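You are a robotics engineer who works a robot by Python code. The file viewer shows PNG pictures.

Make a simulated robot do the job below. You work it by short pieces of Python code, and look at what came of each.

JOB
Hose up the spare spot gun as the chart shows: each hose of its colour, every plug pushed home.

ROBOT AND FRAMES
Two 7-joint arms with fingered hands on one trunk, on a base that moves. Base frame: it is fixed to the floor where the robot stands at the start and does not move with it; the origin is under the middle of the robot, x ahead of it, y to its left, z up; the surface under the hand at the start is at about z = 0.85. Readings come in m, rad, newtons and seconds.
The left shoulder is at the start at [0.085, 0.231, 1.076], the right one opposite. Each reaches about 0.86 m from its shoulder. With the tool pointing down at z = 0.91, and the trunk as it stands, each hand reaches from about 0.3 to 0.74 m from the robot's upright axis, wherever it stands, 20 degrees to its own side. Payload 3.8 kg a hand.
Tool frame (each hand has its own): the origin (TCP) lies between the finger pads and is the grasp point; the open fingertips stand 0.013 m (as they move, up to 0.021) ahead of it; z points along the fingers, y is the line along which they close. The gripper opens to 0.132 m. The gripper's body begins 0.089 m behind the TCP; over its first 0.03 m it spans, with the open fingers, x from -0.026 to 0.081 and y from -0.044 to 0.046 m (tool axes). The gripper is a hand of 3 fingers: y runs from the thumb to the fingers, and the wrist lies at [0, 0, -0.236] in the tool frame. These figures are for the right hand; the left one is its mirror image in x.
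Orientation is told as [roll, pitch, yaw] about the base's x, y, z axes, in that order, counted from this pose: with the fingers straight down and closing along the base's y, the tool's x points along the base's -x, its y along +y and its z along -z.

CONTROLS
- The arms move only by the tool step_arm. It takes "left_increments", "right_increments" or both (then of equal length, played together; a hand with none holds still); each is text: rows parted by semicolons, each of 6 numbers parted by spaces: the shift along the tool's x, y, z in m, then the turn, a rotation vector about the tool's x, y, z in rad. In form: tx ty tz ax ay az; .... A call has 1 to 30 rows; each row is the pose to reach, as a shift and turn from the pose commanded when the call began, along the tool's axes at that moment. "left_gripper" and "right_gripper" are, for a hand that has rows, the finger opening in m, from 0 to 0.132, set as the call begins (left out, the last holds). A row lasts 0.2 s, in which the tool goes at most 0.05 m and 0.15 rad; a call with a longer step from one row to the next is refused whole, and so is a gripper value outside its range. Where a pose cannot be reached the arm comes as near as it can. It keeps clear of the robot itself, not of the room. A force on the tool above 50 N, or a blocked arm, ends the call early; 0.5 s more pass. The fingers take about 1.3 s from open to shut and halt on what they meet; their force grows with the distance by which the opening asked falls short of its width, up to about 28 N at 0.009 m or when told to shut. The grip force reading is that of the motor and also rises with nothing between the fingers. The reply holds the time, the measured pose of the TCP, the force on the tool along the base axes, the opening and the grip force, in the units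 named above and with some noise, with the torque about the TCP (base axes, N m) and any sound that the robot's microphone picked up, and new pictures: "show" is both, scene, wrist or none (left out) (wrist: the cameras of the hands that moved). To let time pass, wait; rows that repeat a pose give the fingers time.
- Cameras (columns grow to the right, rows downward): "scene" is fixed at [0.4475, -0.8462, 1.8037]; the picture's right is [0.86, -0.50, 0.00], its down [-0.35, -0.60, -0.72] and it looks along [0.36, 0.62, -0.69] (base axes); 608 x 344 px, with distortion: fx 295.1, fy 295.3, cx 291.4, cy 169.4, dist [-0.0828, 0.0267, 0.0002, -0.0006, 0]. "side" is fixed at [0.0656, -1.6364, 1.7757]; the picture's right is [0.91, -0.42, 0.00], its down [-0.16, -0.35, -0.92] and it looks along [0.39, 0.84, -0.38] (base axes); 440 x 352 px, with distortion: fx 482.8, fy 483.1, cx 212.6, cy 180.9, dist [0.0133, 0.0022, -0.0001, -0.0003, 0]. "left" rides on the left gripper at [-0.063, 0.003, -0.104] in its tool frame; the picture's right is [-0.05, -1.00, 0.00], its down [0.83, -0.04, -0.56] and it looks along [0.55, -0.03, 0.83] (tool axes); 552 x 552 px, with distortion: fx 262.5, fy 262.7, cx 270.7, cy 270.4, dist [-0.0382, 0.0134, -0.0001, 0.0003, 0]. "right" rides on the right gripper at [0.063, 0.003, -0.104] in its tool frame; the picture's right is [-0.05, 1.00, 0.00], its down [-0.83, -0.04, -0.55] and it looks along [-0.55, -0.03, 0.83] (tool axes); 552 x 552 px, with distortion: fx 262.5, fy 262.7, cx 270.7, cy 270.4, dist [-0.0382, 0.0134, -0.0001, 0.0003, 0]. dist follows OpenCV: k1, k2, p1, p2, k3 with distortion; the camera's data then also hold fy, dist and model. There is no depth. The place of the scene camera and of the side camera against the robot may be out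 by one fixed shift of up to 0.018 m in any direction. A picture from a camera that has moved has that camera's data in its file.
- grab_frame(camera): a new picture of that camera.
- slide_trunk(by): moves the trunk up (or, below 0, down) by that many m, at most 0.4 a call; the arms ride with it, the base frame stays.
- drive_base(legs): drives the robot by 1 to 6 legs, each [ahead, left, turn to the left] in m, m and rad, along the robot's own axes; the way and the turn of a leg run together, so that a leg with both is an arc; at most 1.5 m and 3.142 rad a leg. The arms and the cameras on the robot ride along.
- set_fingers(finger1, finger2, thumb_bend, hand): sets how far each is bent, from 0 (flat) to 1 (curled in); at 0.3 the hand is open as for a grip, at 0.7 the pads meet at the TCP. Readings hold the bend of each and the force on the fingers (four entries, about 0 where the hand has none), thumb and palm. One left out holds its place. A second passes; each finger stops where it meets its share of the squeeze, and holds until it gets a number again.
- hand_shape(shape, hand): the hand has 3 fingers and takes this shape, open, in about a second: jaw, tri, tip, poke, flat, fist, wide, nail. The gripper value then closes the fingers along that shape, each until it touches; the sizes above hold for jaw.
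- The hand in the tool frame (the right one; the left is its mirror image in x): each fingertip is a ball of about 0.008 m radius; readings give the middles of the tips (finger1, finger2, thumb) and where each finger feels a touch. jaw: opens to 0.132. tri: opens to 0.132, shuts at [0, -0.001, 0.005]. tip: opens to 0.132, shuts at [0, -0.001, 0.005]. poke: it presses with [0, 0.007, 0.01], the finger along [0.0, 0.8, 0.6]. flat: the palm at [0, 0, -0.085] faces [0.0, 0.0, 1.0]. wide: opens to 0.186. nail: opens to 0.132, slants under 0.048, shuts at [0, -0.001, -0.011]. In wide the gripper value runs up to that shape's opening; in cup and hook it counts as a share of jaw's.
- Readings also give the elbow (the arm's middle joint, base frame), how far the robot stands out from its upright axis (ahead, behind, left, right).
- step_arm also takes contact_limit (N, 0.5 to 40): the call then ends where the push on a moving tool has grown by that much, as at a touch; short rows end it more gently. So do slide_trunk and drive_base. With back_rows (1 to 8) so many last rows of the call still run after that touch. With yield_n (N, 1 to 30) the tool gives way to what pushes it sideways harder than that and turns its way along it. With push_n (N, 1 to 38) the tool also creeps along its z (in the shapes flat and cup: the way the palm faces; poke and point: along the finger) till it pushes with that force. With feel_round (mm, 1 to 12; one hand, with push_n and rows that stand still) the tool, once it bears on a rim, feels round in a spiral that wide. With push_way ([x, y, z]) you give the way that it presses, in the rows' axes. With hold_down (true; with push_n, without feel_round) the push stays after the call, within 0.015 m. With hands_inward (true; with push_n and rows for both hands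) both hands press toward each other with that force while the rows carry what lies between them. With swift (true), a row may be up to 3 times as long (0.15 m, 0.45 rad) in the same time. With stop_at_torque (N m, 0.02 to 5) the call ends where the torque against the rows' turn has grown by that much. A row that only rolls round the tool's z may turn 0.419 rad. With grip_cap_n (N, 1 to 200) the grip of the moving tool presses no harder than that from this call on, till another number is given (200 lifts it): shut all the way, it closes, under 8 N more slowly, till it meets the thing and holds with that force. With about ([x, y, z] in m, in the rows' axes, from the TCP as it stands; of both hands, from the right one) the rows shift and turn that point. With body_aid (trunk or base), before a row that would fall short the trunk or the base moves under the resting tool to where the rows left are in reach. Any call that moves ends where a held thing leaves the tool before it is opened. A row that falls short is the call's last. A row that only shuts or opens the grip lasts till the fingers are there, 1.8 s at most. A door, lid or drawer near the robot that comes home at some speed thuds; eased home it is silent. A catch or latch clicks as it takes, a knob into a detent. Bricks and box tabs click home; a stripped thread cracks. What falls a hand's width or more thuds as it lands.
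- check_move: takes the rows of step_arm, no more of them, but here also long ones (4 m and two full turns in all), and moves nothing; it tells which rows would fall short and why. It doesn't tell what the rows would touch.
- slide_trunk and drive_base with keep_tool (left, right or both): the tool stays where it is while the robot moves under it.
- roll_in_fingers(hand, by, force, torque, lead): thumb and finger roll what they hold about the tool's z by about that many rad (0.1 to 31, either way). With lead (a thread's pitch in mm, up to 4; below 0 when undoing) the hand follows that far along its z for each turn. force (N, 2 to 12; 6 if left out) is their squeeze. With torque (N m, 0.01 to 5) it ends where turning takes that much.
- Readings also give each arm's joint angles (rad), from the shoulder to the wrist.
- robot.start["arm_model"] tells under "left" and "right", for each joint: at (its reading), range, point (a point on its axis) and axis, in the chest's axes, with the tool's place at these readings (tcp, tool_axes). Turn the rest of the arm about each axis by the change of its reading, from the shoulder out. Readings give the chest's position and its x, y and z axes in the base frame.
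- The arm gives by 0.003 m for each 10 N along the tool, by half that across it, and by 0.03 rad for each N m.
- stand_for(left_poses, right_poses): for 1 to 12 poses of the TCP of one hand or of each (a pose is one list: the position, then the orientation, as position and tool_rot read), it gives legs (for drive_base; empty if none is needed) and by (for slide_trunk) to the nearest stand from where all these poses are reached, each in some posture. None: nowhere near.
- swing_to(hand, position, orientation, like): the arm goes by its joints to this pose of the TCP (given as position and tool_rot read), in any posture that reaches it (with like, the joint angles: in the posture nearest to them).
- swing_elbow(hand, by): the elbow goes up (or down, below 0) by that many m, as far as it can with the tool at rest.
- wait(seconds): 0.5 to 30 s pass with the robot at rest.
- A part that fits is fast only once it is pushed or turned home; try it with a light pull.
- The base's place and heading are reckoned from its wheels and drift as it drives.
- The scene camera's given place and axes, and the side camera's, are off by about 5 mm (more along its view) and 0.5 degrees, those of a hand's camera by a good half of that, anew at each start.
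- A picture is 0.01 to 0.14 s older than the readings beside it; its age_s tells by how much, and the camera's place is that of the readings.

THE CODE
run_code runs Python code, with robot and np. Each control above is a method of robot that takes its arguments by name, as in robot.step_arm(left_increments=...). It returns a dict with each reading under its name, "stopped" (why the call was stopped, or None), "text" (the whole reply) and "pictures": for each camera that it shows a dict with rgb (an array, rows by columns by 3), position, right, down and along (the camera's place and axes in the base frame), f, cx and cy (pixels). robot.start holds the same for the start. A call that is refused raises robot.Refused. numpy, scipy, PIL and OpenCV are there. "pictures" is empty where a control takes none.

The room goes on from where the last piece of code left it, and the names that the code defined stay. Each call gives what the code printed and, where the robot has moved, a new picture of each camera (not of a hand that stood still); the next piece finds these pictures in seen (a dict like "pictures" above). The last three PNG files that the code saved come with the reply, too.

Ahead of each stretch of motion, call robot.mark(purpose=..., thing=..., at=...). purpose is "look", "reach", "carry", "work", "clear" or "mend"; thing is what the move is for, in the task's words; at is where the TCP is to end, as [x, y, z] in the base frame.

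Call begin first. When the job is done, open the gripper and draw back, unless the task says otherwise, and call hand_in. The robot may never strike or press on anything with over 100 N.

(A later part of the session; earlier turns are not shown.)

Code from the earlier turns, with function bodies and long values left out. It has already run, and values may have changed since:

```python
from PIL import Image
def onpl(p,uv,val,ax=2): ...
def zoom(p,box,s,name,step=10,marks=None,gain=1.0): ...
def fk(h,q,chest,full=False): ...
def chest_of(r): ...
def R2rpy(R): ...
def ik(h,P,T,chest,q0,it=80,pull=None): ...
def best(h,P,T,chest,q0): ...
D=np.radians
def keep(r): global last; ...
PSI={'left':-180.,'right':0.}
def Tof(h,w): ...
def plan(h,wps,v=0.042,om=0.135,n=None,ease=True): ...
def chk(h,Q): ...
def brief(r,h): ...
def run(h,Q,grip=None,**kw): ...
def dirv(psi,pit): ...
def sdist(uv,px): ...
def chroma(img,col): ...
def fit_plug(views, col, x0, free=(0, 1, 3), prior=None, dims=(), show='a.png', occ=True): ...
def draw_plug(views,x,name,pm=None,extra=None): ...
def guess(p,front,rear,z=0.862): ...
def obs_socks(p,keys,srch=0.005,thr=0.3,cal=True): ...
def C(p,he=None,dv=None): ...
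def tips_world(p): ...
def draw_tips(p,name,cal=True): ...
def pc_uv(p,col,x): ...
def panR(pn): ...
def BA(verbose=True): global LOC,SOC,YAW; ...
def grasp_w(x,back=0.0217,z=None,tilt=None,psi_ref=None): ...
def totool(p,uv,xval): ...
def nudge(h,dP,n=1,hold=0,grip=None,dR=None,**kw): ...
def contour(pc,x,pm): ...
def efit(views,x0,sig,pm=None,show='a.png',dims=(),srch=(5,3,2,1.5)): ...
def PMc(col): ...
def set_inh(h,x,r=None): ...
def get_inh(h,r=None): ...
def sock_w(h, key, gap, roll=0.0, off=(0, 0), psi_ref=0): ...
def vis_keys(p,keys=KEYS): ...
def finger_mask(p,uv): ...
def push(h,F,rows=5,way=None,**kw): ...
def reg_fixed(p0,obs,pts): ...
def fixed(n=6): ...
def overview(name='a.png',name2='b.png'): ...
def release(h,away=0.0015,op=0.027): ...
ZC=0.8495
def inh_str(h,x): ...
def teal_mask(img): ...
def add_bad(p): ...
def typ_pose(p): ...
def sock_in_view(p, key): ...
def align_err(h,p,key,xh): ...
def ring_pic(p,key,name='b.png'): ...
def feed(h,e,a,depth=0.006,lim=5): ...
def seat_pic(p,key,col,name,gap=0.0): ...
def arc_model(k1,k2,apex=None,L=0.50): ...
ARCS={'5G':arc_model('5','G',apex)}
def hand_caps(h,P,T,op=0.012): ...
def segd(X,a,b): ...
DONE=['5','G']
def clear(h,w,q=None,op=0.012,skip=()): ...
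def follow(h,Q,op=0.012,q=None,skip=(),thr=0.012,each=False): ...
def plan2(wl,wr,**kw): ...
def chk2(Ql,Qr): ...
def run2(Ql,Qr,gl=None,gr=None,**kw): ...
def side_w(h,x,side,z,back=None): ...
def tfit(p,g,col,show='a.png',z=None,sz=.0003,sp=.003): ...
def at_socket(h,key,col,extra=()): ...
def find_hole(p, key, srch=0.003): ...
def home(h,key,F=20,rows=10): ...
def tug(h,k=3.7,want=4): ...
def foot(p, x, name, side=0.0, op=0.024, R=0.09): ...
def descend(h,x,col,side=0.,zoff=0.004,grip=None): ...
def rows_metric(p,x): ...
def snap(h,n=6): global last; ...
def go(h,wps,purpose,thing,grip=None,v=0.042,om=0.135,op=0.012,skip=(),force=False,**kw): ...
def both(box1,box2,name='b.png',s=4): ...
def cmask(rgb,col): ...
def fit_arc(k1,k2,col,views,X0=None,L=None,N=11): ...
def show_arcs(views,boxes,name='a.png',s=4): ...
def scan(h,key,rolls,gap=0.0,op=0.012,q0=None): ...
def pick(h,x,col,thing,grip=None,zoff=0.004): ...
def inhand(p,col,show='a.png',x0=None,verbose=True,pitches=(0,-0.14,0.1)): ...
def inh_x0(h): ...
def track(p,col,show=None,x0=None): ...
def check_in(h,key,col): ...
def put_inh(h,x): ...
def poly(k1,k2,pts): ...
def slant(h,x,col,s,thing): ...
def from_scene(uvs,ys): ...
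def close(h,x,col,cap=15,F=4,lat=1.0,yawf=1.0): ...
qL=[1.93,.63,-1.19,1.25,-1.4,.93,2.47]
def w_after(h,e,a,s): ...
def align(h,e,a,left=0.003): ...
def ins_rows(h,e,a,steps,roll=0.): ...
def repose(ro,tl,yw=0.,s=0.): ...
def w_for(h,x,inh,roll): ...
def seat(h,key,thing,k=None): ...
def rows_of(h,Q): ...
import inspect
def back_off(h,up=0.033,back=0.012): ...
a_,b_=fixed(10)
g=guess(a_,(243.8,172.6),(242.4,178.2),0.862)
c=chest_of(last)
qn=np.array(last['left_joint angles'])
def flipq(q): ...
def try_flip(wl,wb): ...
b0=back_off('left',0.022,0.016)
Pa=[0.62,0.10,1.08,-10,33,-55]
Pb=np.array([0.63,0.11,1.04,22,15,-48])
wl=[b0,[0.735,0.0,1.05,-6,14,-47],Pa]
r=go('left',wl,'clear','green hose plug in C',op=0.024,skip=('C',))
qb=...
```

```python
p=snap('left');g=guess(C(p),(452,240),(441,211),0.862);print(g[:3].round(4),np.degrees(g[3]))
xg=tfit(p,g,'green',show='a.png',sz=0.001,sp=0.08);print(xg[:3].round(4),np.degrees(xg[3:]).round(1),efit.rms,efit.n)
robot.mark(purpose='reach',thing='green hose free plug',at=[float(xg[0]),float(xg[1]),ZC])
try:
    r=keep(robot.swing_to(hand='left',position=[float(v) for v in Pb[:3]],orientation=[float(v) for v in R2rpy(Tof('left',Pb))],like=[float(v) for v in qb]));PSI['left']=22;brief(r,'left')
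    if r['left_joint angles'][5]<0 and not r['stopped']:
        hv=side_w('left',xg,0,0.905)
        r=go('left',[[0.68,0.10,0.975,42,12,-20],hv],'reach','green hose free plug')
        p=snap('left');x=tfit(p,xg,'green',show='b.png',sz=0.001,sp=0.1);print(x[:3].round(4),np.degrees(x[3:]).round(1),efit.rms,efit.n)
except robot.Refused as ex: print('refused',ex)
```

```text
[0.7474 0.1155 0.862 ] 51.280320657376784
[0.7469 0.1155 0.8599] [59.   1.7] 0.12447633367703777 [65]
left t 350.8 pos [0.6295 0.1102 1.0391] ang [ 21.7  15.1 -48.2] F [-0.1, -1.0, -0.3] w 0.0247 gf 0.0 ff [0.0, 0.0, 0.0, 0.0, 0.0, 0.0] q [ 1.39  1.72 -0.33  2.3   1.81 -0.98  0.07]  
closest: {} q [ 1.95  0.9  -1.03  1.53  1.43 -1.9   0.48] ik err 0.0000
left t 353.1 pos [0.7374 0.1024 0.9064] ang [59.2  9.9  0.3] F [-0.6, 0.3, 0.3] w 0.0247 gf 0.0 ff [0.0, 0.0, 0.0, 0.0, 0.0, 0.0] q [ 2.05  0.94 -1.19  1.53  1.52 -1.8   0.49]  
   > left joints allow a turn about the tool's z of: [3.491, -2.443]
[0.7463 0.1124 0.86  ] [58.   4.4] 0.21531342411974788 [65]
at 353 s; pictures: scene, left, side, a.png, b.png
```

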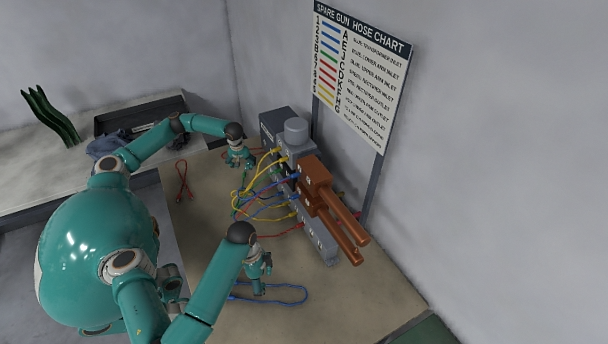

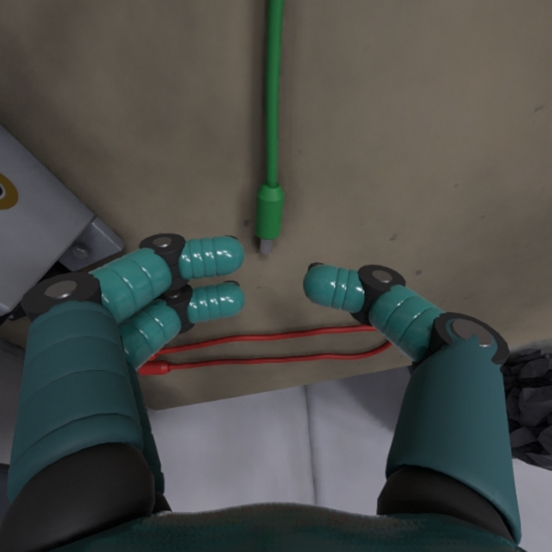

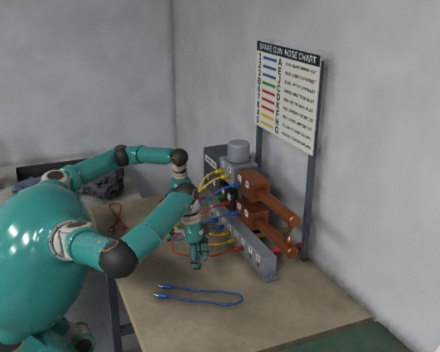

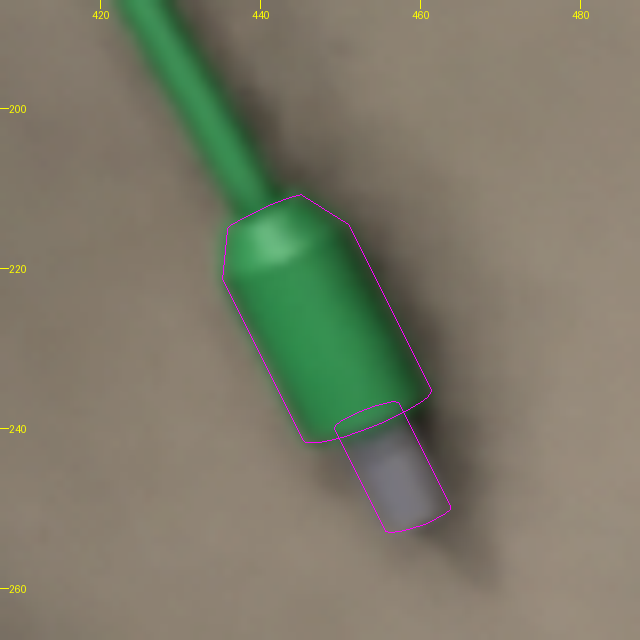

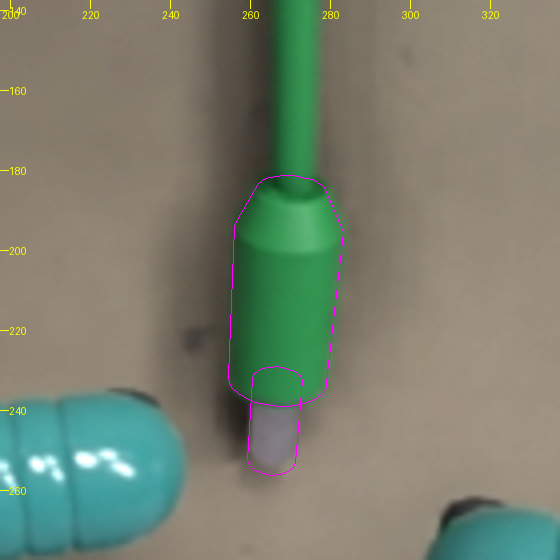

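```python
BACK=0.018
x,p=pick('left',x,'green','green hose free plug')
```

```text
left t 354.4 pos [0.7373 0.0978 0.8508] ang [58.  10.  -0.3] F [-0.1, -0.4, -1.1] w 0.0247 gf 0.2 ff [0.0, 0.0, 0.0, 0.0, 0.0, 0.1] q [ 1.95  0.93 -1.21  1.57  1.45 -1.72  0.5 ]  
   > left joints allow a turn about the tool's z of: [3.491, -2.443]
ahead 0.0169 side 0.0009 up 0.0082 yaw 0.2 pitch 0.3 0.19913574772810066 [65]
left t 355.4 pos [0.7377 0.098  0.8477] ang [58.1 10.1 -0.5] F [0.5, -0.8, 4.2] w 0.0249 gf 0.1 ff [4.2, 0.1, 0.1, 0.0, 0.0, 0.0] q [ 1.94  0.93 -1.21  1.58  1.44 -1.71  0.51]  
   > left joints allow a turn about the tool's z of: [3.491, -2.443]
[[-0.0158, 0.0143, -0.0045], None, None]
left t 357.0 pos [0.7372 0.0977 0.8474] ang [58.1 10.  -0.3] F [1.4, -0.8, 2.4] w 0.0106 gf 14.8 ff [6.5, 6.7, 0.1, 0.0, 11.4, 0.0] q [ 1.94  0.93 -1.21  1.58  1.44 -1.71  0.51]  
   > left joints allow a turn about the tool's z of: [3.491, -2.443]
z 0.8473 [[-0.0128, 0.0087, -0.0092], [0.0104, 0.0059, -0.0104], [0.0003, -0.008, -0.0124]] [[-0.0119, 0.0122, -0.012], [0.0118, 0.0118, -0.0107], [-0.0007, -0.0141, -0.0128]]
in hand: ahead 0.0191 side 0.0035 up 0.0113 yaw 6.5 pitch 0.7 rms 0.17 [36]
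rows [322.2 284.3 267.7]
at 357 s; pictures: scene, left, side, a.png, b.png
```

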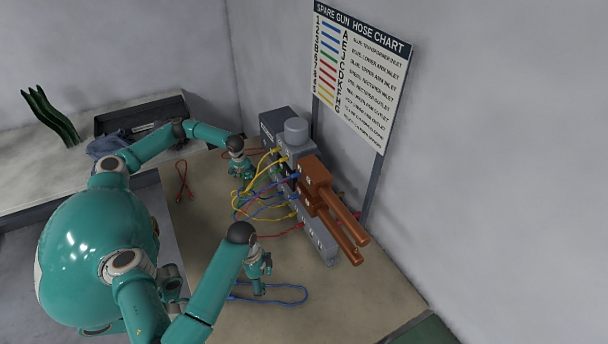

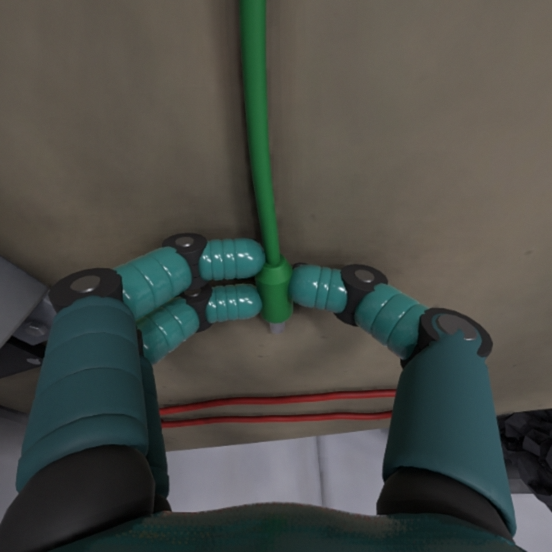

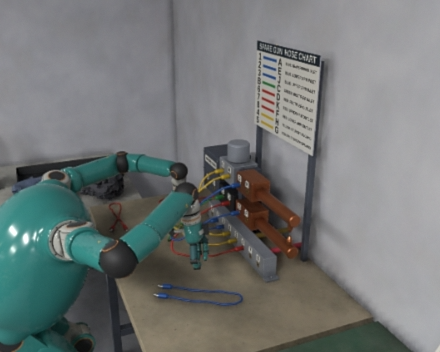

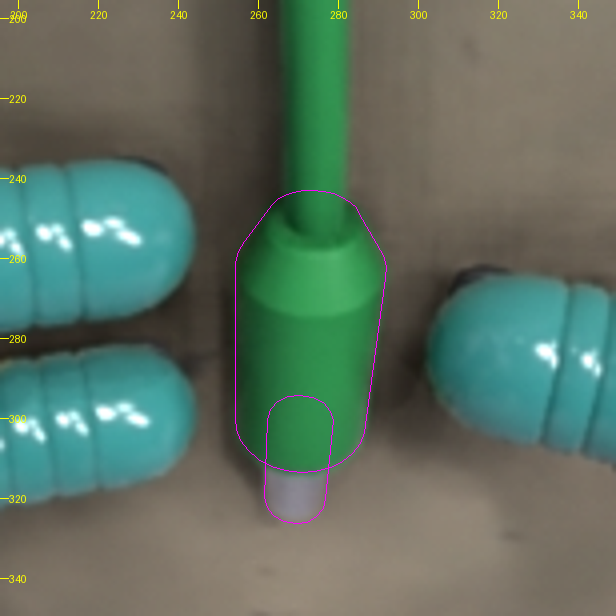

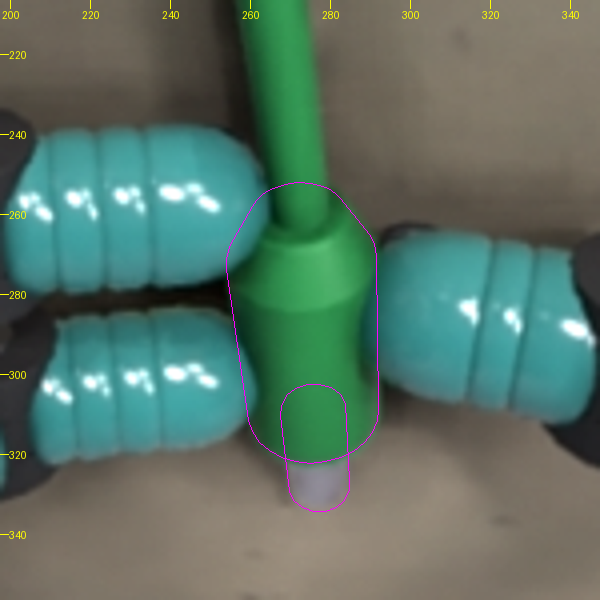

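```python
wB=sock_w('left','B',0.029,-12);print(wB.round(3))
wl=[[0.737,0.097,0.868,57,10,0],[0.745,0.07,0.95,32,10,-3],[0.765,0.015,0.998,2,10,-10],wB]
r=go('left',wl,'carry','green hose to socket B',v=0.03)
if r:
    a_,b_=both((150,80,330,260),(110,110,280,290),s=5,name='c.png')
    p,e,a=at_socket('left','B','green')
```

```text
[  0.788  -0.005   1.001 -10.     10.701 -12.   ]
closest: {} q [ 2.15  0.78 -1.02  1.2   1.63 -1.67 -0.8 ] ik err 0.0000
left t 359.6 pos [ 0.7881 -0.005   1.0016] ang [ -9.8  10.6 -11.7] F [-0.1, 0.9, 0.1] w 0.0094 gf 10.4 ff [3.5, 5.7, 0.0, 0.0, 9.6, 0.0] q [ 2.13  0.77 -0.99  1.19  1.6  -1.68 -0.8 ]  
   > left joints allow a turn about the tool's z of: [2.094, -3.84]
in hand: ahead 0.0191 side 0.0038 up 0.0110 yaw 6.7 pitch 0.8 rms 0.17 [34]
1 [0.  0.2] 0.05  | 7 [0.2 0.5] 0.12  | 
hole [279.9 343.5] 0.03 vs [279.4 343.1]
err [0.0141 0.0007 0.001 ] [-0.3813  0.0344]
at 360 s; pictures: scene, left, side, c.png, a.png, b.png
```

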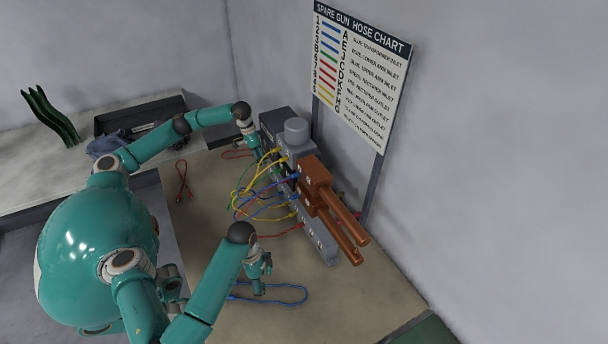

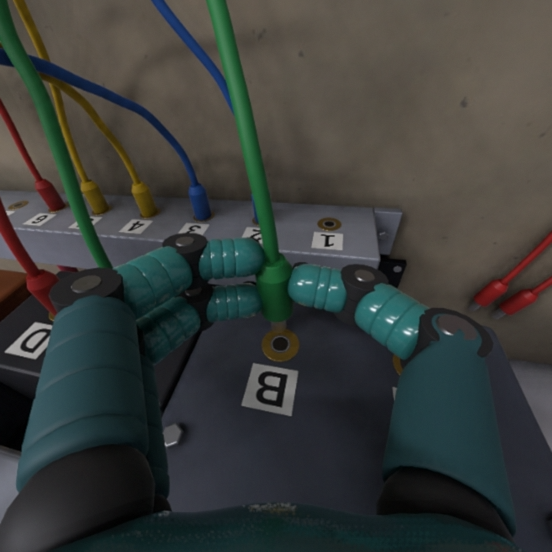

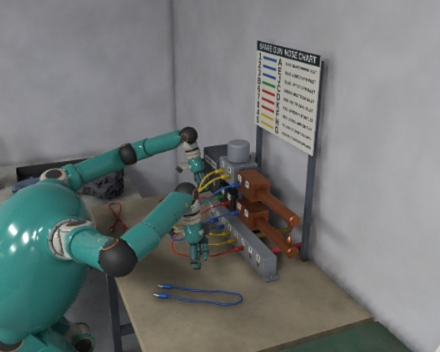

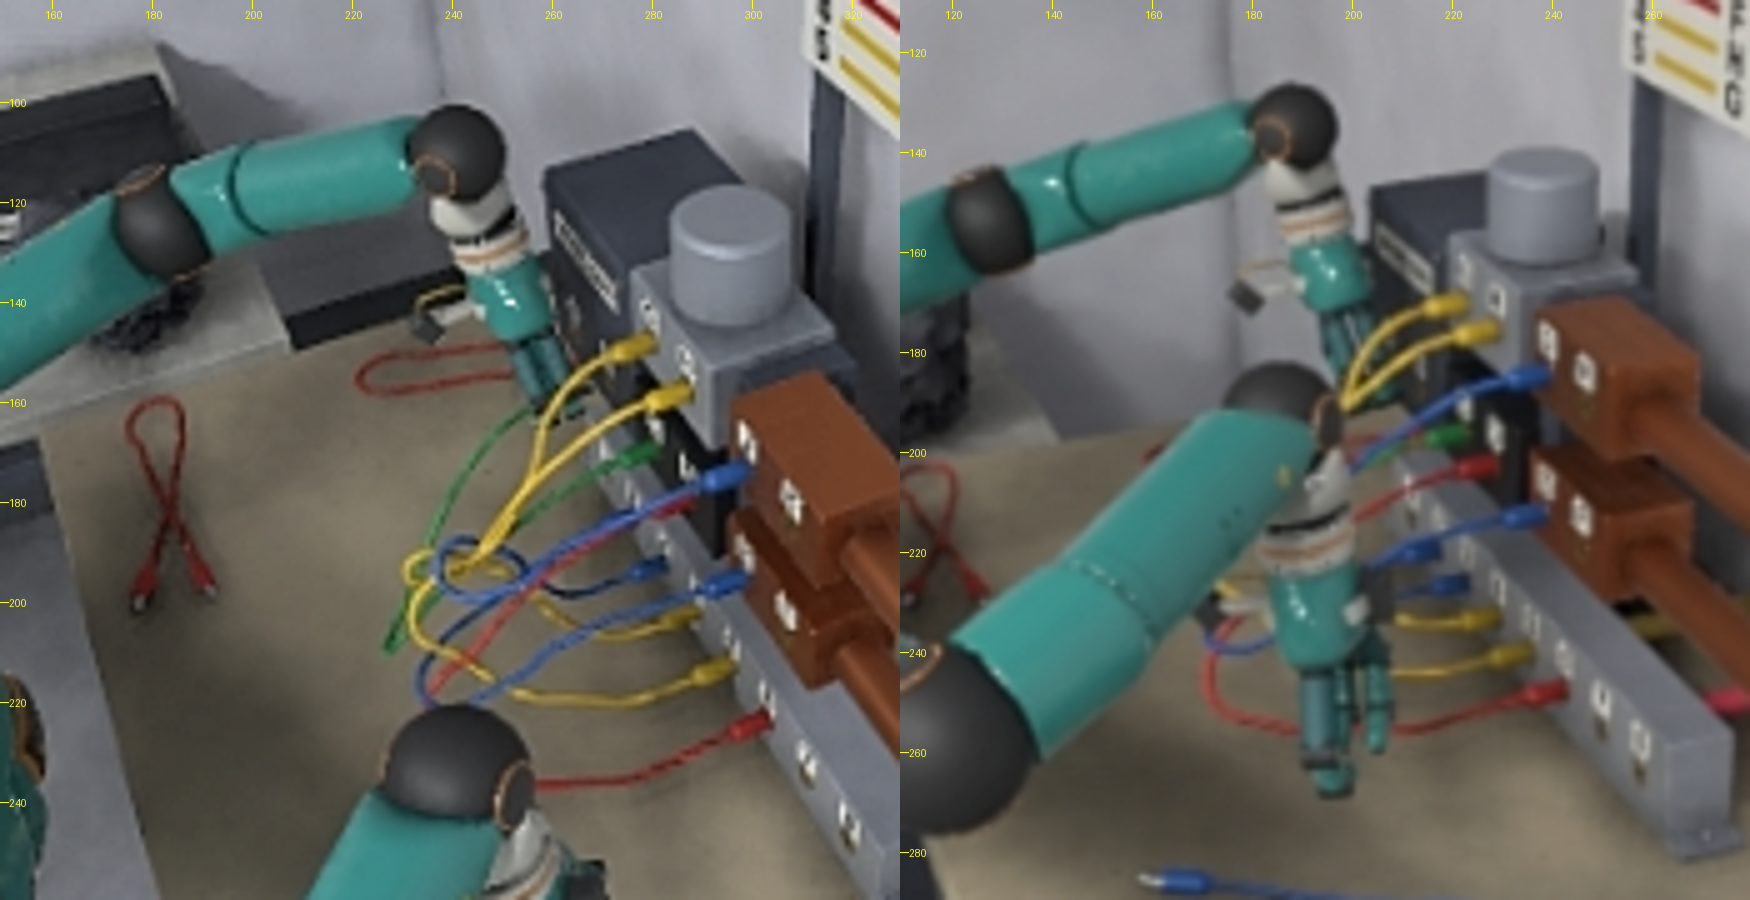

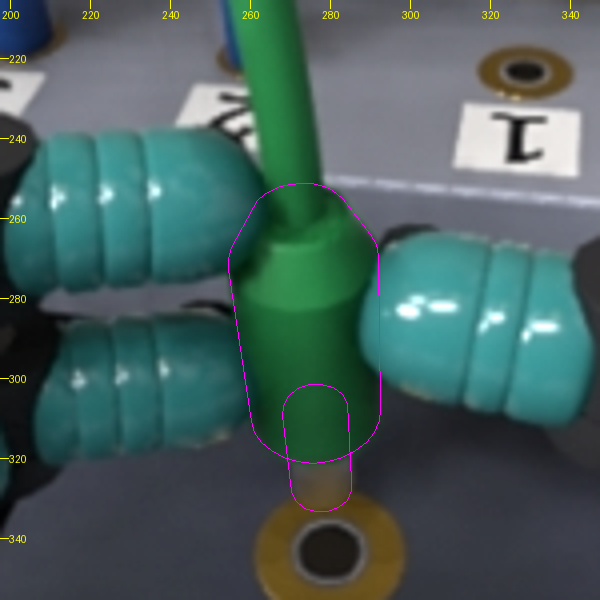

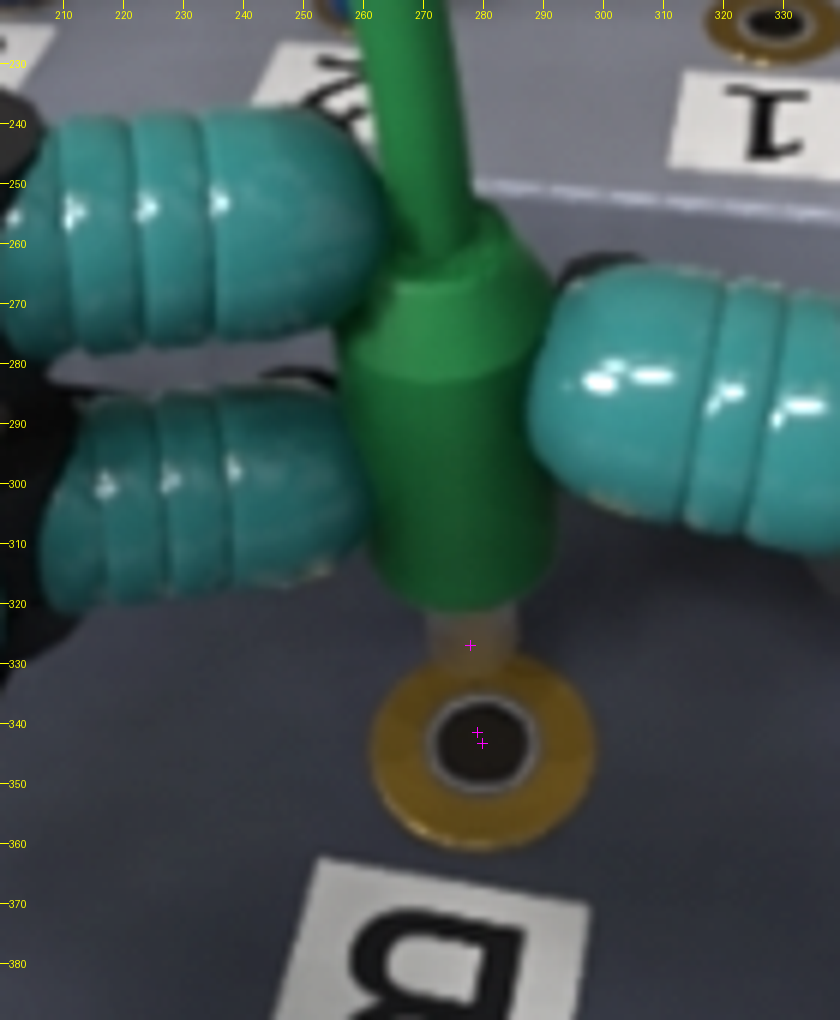

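```python
robot.mark(purpose='work',thing='green hose plug into socket B',at=[float(v) for v in sock_w('left','B',0,-12)[:3]])
r=feed('left',e,a,depth=0.0085)
p,e,a=check_in('left','B','green')
if e[0]<-0.004 and abs(e[1])<0.0015 and abs(e[2])<0.0015 and np.abs(a).max()<4:
    ok=seat('left','B','green');print(ok,DONE)
```

```text
left t 361.7 pos [ 0.8091 -0.0049  1.0014] ang [-10.3  10.7 -11.8] F [2.6, -0.5, 0.5] w 0.0086 gf 14.8 ff [4.6, 7.5, 0.0, 0.0, 11.9, 0.0] q [ 2.15  0.71 -1.    1.05  1.58 -1.68 -0.89] STOP stopped in row 6 (left hand): the force on the tool changed by as much as was asked; the commanded pose now lies on the row's line, as far along as the tool got
   > left joints allow a turn about the tool's z of: [2.094, -3.84]
   > stopped in row 6 (left hand): the force on the tool changed by as much as was asked; the commanded pose now lies on the row's line, as far along as the tool got
in hand: ahead 0.0189 side 0.0038 up 0.0109 yaw 6.4 pitch 1.1 rms 0.22 [34]
ring [276.8 319. ] 0.18 err [-0.0068 -0.     -0.0002] [ 0.351 -0.474]
left t 364.0 pos [ 0.8189 -0.0059  1.0026] ang [-10.4  10.5 -11.7] F [-20.3, 3.0, -2.7] w 0.0078 gf 15.5 ff [8.4, 7.5, 0.0, 0.1, 16.5, 0.1] q [ 2.17  0.67 -1.    0.94  1.57 -1.68 -0.96]  
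   > left joints allow a turn about the tool's z of: [1.92, -3.84]
   > heard: snap
[-12.2, 2.05, -1.01] [-0.03, -0.17, 0.07] [[-0.01, 0.0067, -0.0108], [0.0113, 0.0061, -0.0087], [0.0008, -0.0077, -0.0085]]
left t 365.1 pos [ 0.8165 -0.0056  1.0005] ang [-10.2  10.9 -11.7] F [10.6, -1.3, 2.3] w 0.007 gf 14.8 ff [4.3, 8.9, 0.0, 0.1, 12.8, 0.0] q [ 2.16  0.7  -0.99  1.    1.57 -1.68 -0.92]  
   > left joints allow a turn about the tool's z of: [2.094, -3.84]
pull 10.7 N
left t 367.1 pos [ 0.8169 -0.0054  1.001 ] ang [-10.2  10.9 -11.7] F [-0.3, 0.1, -0.6] w 0.0238 gf 0.1 ff [0.0, 0.0, 0.1, 0.0, 0.0, 0.1] q [ 2.16  0.69 -0.99  0.99  1.56 -1.68 -0.93]  
   > left joints allow a turn about the tool's z of: [1.92, -3.84]
True ['5', 'G', '6', 'D', '4', 'H', 'J', '3', 'E', '2', 'C', 'B']
at 367 s; pictures: scene, left, side, a.png, b.png
```

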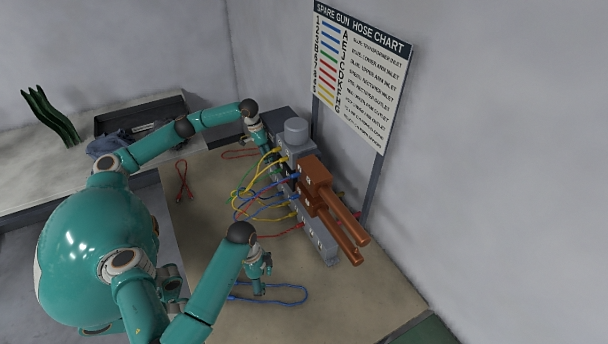

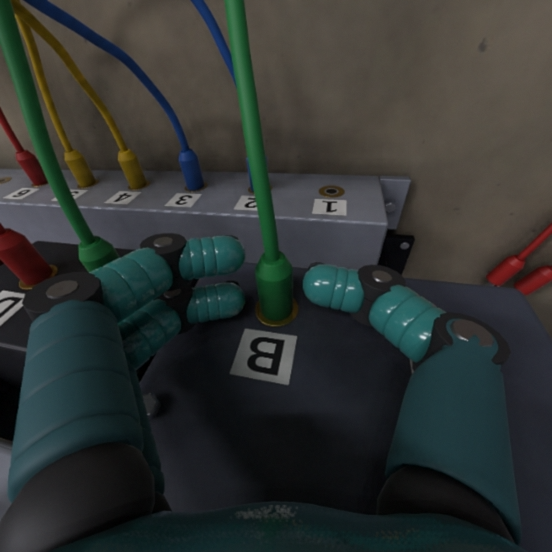

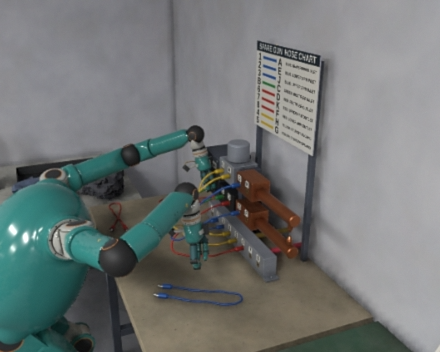

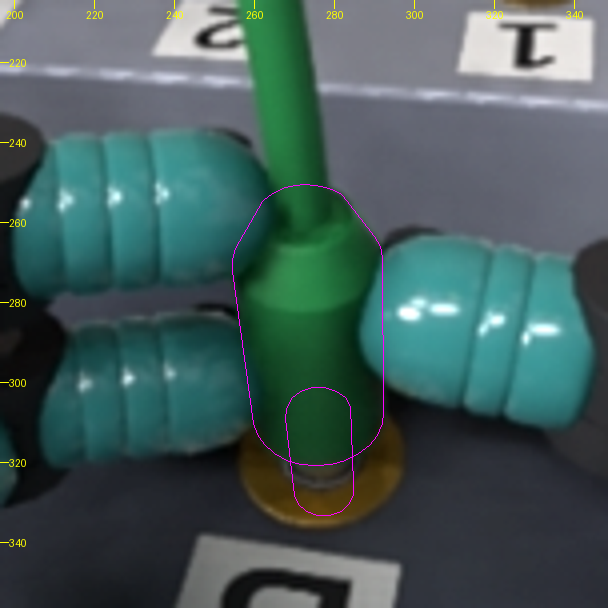

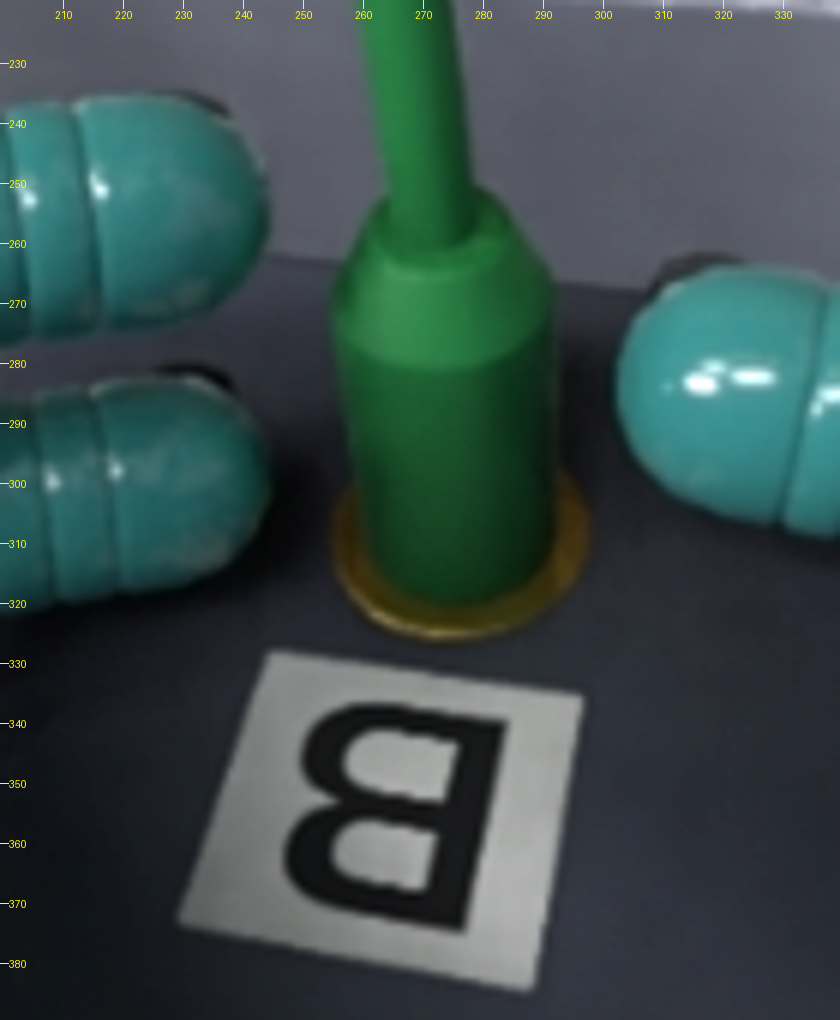

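```python
a_,b_=fixed(12);pl=snap('left');pr=snap('right')
X0=poly('B','C',[[0.70,-0.005,0.985],[0.62,-0.035,0.94],[0.575,-0.085,0.905],[0.62,-0.10,0.925],[0.70,-0.09,0.975]])
ARCS['BC']=fit_arc('B','C','green',[a_,b_,C(pl)],X0,L=0.5,N=15)
show_arcs([a_,C(pl)],[np.array((200,140,330,270)),np.array((0,0,552,552))],'a.png')
i1=np.array(zoom(a_,(215,270,265,310),16,None,step=5,gain=1.3));i2=np.array(zoom(b_,(145,270,195,310),16,None,step=5,gain=1.2))
Image.fromarray(np.hstack([i1,i2])).save('b.png')
```

```text
BC len 0.511 [[0.805, -0.002, 1.012], [0.756, -0.005, 0.999], [0.713, -0.011, 0.972], [0.676, -0.018, 0.938], [0.639, -0.03, 0.903], [0.608, -0.061, 0.92], [0.62, -0.086, 0.959], [0.655, -0.075, 0.995], [0.706, -0.083, 1.0], [0.756, -0.09, 1.002]]
at 367 s; pictures: a.png, b.png
```

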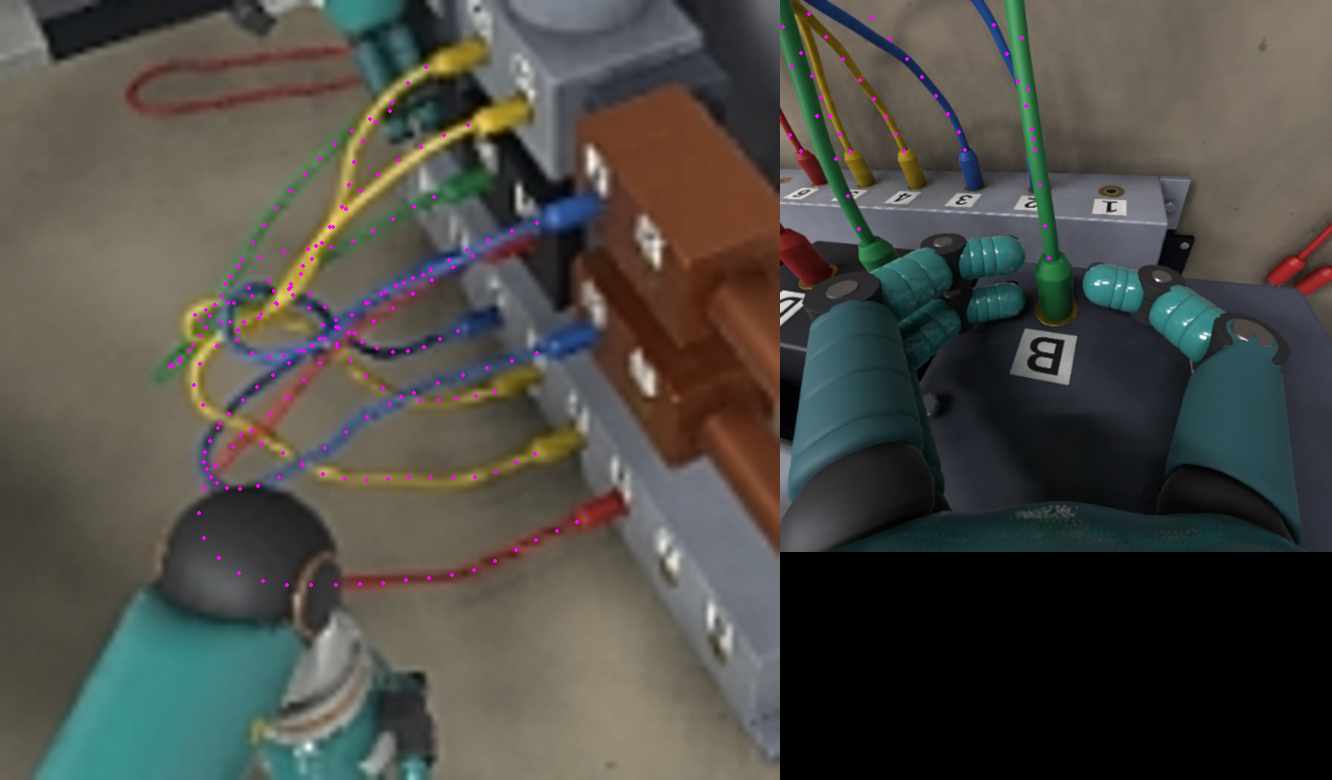

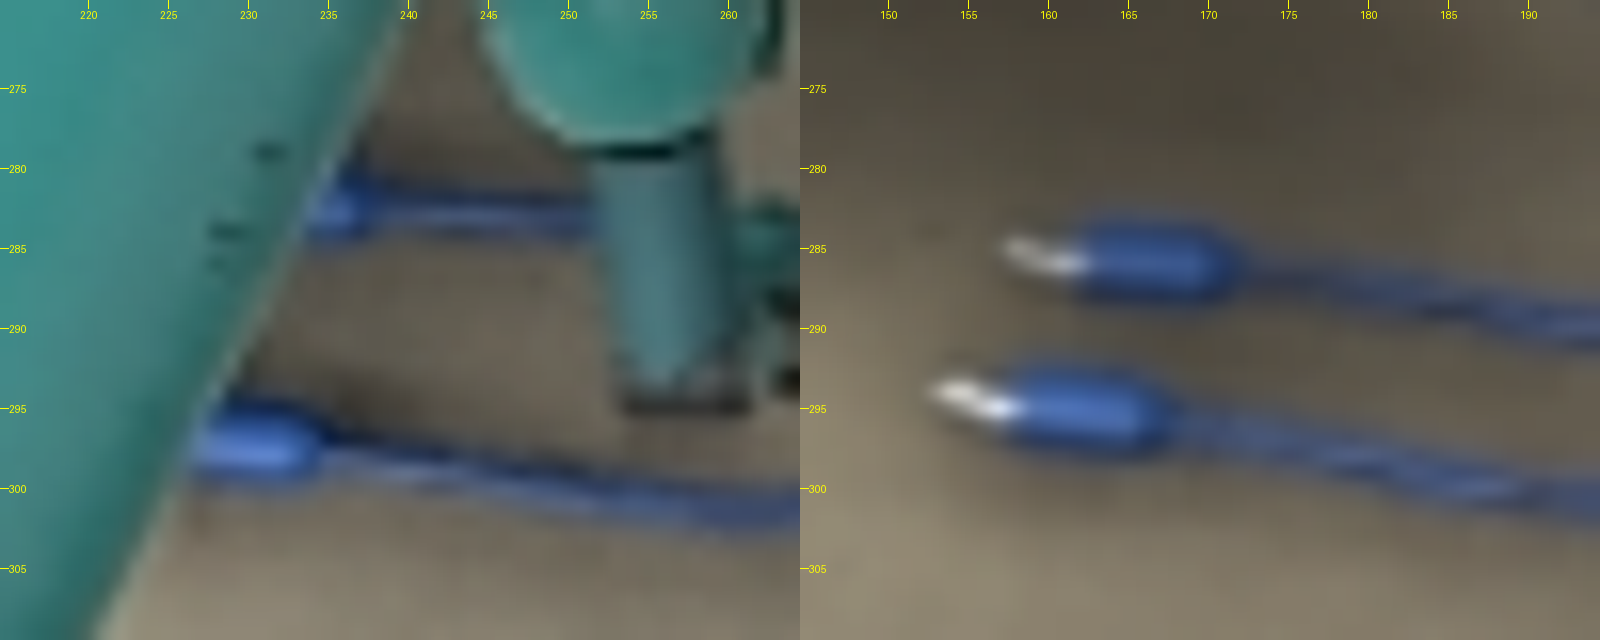

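```python
g1=guess(b_,(162,285.5),(172,286.3),0.860);g2=guess(b_,(157.5,294.7),(167.5,295.8),0.860)
print(g1[:3].round(4),np.degrees(g1[3]),g2[:3].round(4),np.degrees(g2[3]))
g1s=guess(a_,(229.3,282.4),(237.8,282.6),0.860);print(g1s[:3].round(4),np.degrees(g1s[3]))
c=chest_of(last);qn=np.array(last['left_joint angles'])
print([k for k in last.keys() if not k.startswith(('left','right'))]);print(last['text'][-600:])
for tl in (10,7,4):
    w=np.r_[g1s[:2]-0.018*dirv(g1s[3],0)[:2],ZC,np.degrees(g1s[3]),tl,0]
    wl=[[0.70,0.03,1.08,10,10,-5],[0.52,-0.03,1.06,60,10,0],[0.47,-0.2,0.98,115,10,0],w]
    Q=plan('left',wl);q=qn.copy()
    for w_ in Q:q,e=ik('left',w_[:3],Tof('left',w_),c,q,it=30)
    print(tl,w.round(3),'%.4f'%e,q.round(2));print(chk('left',Q)[:400])
```

```text
[ 0.4866 -0.3448  0.86  ] 146.84232386291092 [ 0.4562 -0.3861  0.86  ] 144.37009405697188
[ 0.4854 -0.3485  0.86  ] 148.95359857426936
['stopped', 'text', 'time', 'trunk travel left (down, up)', 'robot x, y, heading', 'stands out', 'chest position', 'chest axes', 'pictures']
0.68, 0.68, 0.52]
right_finger forces: [0.0, 0.1, 0.0, 0.0, 0.0, 0.0]
right_fingertips: [[0.0117, 0.0202, -0.0103], [-0.0119, 0.0198, -0.0115], [0.0008, -0.0214, -0.0119]]
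right_joint angles: [2.089, 1.958, -1.225, 2.082, 1.812, -1.693, -0.328]
right_elbow: [0.298, -0.5905, 1.1478]
left joints allow a turn about the tool's z of: [1.92, -3.84]
trunk travel left (down, up): [-0.351, 0.13]
robot x, y, heading: [0.1581, -0.0505, 0.002]
stands out: [0.686, 0.28, 0.352, 0.615]
chest position: [0.2044, -0.05, 1.0504]
chest axes: [[0.8751, 0.0012, -0.484], [-0.0014, 1.0, 0.0], [0.484, 0.0007, 0.8751]]
10 [  0.501  -0.358   0.85  148.954  10.      0.   ] 0.0102 [ 2.48 -0.37 -1.57  0.46  2.15 -1.6   2.34]
left hand would fall short: row 23, 24 (row 23: the arm would meet the other arm; short by 0.02 m and 0.052 rad; no clear posture reaches the last pose from here; it does with the base 0.0 m ahead and -0.1 to the left; it does with the tool turned by [-0.14, -0.227, 0.0] rad about the base axes; with body_aid the robot looks for a place from which the rows are in reach)
left fingertips at the last
7 [  0.501  -0.358   0.85  148.954   7.      0.   ] 0.0027 [ 2.49 -0.37 -1.57  0.48  2.12 -1.57  2.35]
left hand would fall short: row 23, 24 (row 23: the arm would meet the other arm; short by 0.015 m and 0.035 rad; the last pose is in reach with the trunk moved by -0.1 m; with body_aid the robot looks for a place from which the rows are in reach)
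left fingertips at the last pose, as now bent (base frame): [[0.518, -0.347, 0.861], [0.497, -0.335, 0.864], [0.486, -0.376, 0.863]]
4 [  0.501  -0.358   0.85  148.954   4.      0.   ] 0.0001 [ 2.51 -0.32 -1.58  0.61  2.1  -1.5   2.42]
left hand would fall short: row 23, 24 (row 23: the arm would meet the other arm; short by 0.006 m and 0.017 rad; the last pose is in reach with the trunk moved by 0.05 m; with body_aid the robot looks for a place from which the rows are in reach)
left fingertips at the last pose, as now bent (base frame): [[0.517, -0.347, 0.861], [0.497, -0.335, 0.863], [0.486, -0.376, 0.863]]
at 367 s; pictures: scene, side
```

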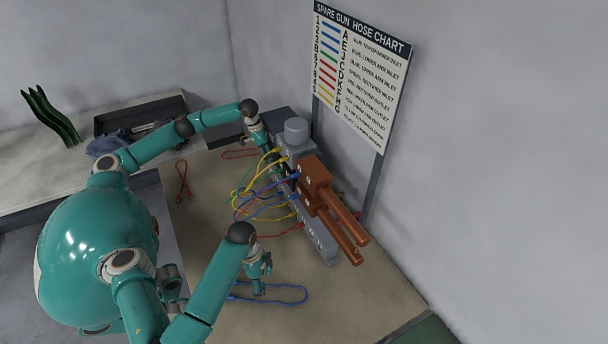

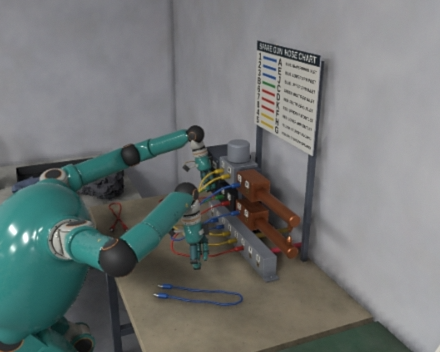

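```python
def rev_w(x,z,back=0.014,side=0.):
    d=dirv(x[3],0);P=x[:3]-d*back+side*np.array([-d[1],d[0],0]);return np.r_[P[:2],z,np.degrees(x[3])-180,10,0]
wl=[back_off('left',0.033,0.012),[0.75,0.025,1.07,2,10,-8],[0.63,0.035,1.07,35,10,-2],[0.52,-0.02,1.05,75,10,0]]
wr=[[0.535,-0.40,0.945,-32,10,0],rev_w(g1s,0.905)]
Ql,Qr=plan2(wl,wr);t=chk2(Ql,Qr);print(len(Ql),t[:30])
follow('left',Ql,op=0.024,thr=0.02,skip=('B',));follow('right',Qr,op=0.024,thr=0.02)
if t.startswith('every'):
    robot.mark(purpose='reach',thing='last blue hose plug',at=[float(v) for v in rev_w(g1s,ZC)[:3]])
    r=run2(Ql,Qr)
    p=snap('right');x=tfit(p,g1s,'blue',show='a.png',sz=0.0007,sp=0.05);print(x[:3].round(4),np.degrees(x[3:]).round(1),efit.rms,efit.n)
    x2=tfit(p,g2,'blue',show='b.png',sz=0.0007,sp=0.05);print(x2[:3].round(4),np.degrees(x2[3:]).round(1),efit.rms,efit.n)
    d=dirv(x[3],0);print('twin ahead/side',(x2[:3]-x[:3])@d,(x2[:3]-x[:3])@np.array([-d[1],d[0],0]))
```

```text
14 every row is in reach
left fin
closest: {'BC': (0.016, 'tip', 0), 'panel': (0.014, 'tip', 0)} q [ 2.5   0.79 -1.17  1.87  2.11 -1.9   1.45] ik err 0.0000
closest: {} q [ 0.33  1.92  0.5   2.48  1.82 -1.52  0.09] ik err 0.0001
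left t 372.6 pos [ 0.5142 -0.0193  1.0518] ang [75.1 10.1  0.2] F [-0.5, 0.5, -0.3] w 0.0238 gf 0.1 ff [0.0, 0.0, 0.0, 0.0, 0.0, 0.1] q [ 2.67  0.83 -1.38  1.88  2.2  -1.76  1.37]  
   > left joints allow a turn about the tool's z of: [4.538, -1.745]
   > right joints allow a turn about the tool's z of: [3.142, -2.967]
right t 372.6 pos [ 0.4988 -0.3562  0.9047] ang [-31.3  10.3  -0.2] F [-0.8, 0.1, 0.4] w 0.0247 gf 0.1 ff [0.0, 0.1, 0.1, 0.0, 0.0, 0.0] q [ 0.76  2.23 -0.06  2.51  1.92 -1.2  -0.  ]  
   > left joints allow a turn about the tool's z of: [4.538, -1.745]
   > right joints allow a turn about the tool's z of: [3.142, -2.967]
[ 0.4872 -0.3469  0.8598] [147.   -4.4] 0.21497492328274012 [58]
[ 0.4586 -0.3875  0.8599] [142.9  -2.7] 0.2728691140153716 [53]
twin ahead/side 0.0018822953091477941 0.04968736522840767
at 373 s; pictures: scene, right, left, side, a.png, b.png
```

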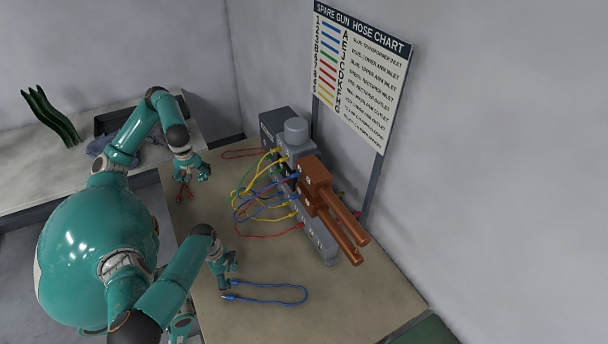

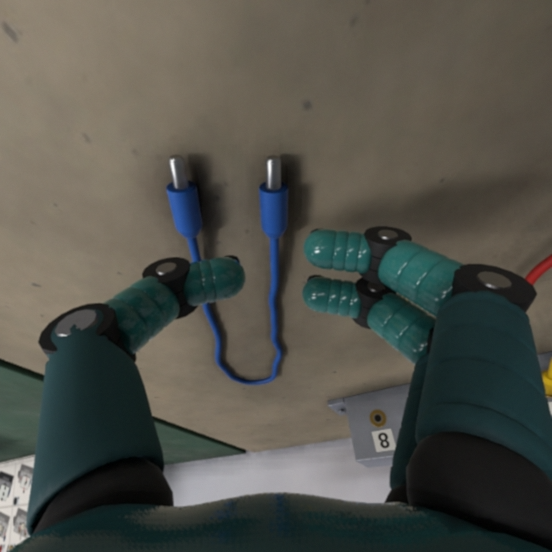

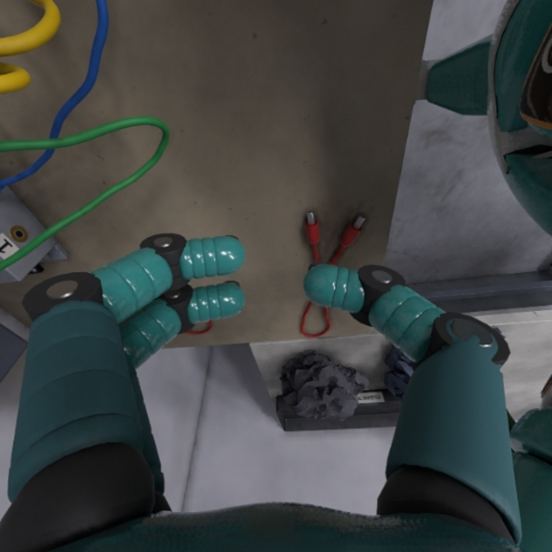

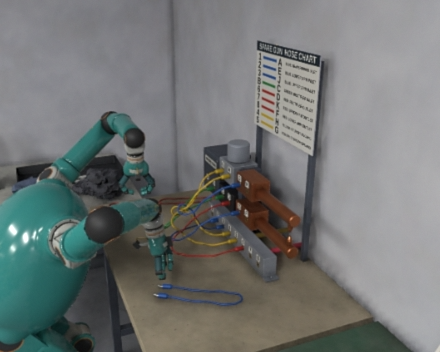

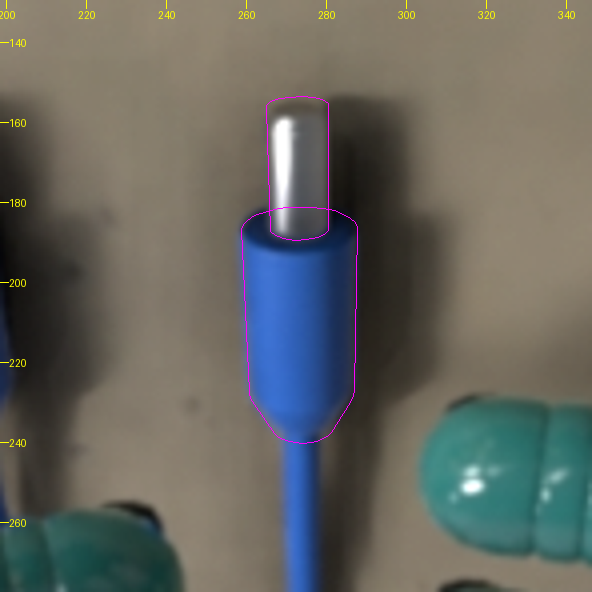

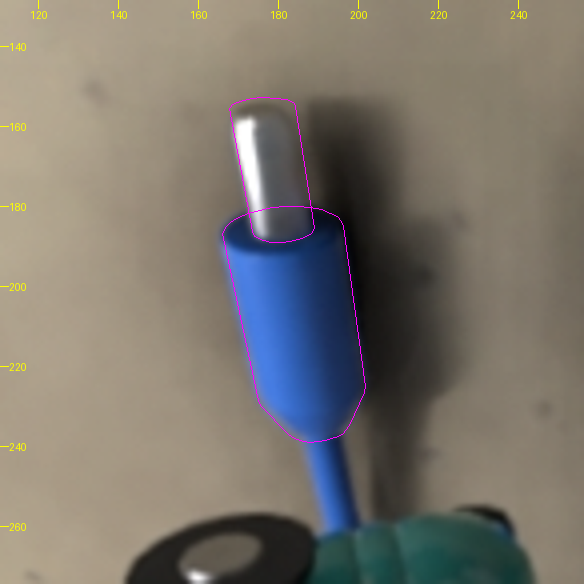

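```python
def rw(x,z,side=0.,tilt=3,back=0.0135):
    w=rev_w(x,z,back,side);w[4]=tilt;return w
wps=[rw(x,ZC+0.021,-0.002),rw(x,ZC+0.012,-0.003),rw(x,ZC+0.0085,-0.011),rw(x,ZC+0.004,-0.010)]
Q=plan('right',wps,v=0.010)
Q2=np.vstack([Q,[[0.495,-0.33,0.858,-40,3,0],[0.485,-0.29,0.858,-50,2,0],[0.478,-0.255,0.853,-58,2,0]]])
t=chk('right',Q2);print(t[:300])
if t.startswith('every'):
    robot.mark(purpose='reach',thing='last blue hose plug',at=[float(v) for v in rw(x,ZC,-0.01)[:3]])
    r=run('right',Q)
    p=snap('right');g=x.copy();d=dirv(x[3],0);g[:3]+=-0.006*np.array([-d[1],d[0],0]);x=tfit(p,g,'blue',show='a.png',sp=0.03);print(inh_str('right',x),efit.rms)
```

```text
every row is in reach
right fingertips at the last pose, as now bent (base frame): [[0.489, -0.234, 0.866], [0.502, -0.254, 0.867], [0.46, -0.266, 0.868]]
right t 374.3 pos [ 0.5038 -0.3464  0.8557] ang [-32.7   2.8   0.2] F [-0.3, 0.7, -0.5] w 0.0247 gf 0.1 ff [0.1, 0.0, 0.0, 0.0, 0.1, 0.0] q [ 0.32  2.25  0.16  2.42  1.91 -1.06 -0.02]  
   > right joints allow a turn about the tool's z of: [3.142, -2.967]
ahead 0.0122 side 0.0058 up 0.0040 yaw 176.9 pitch -2.0 0.3007400255961929
at 374 s; pictures: scene, right, side, a.png
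```

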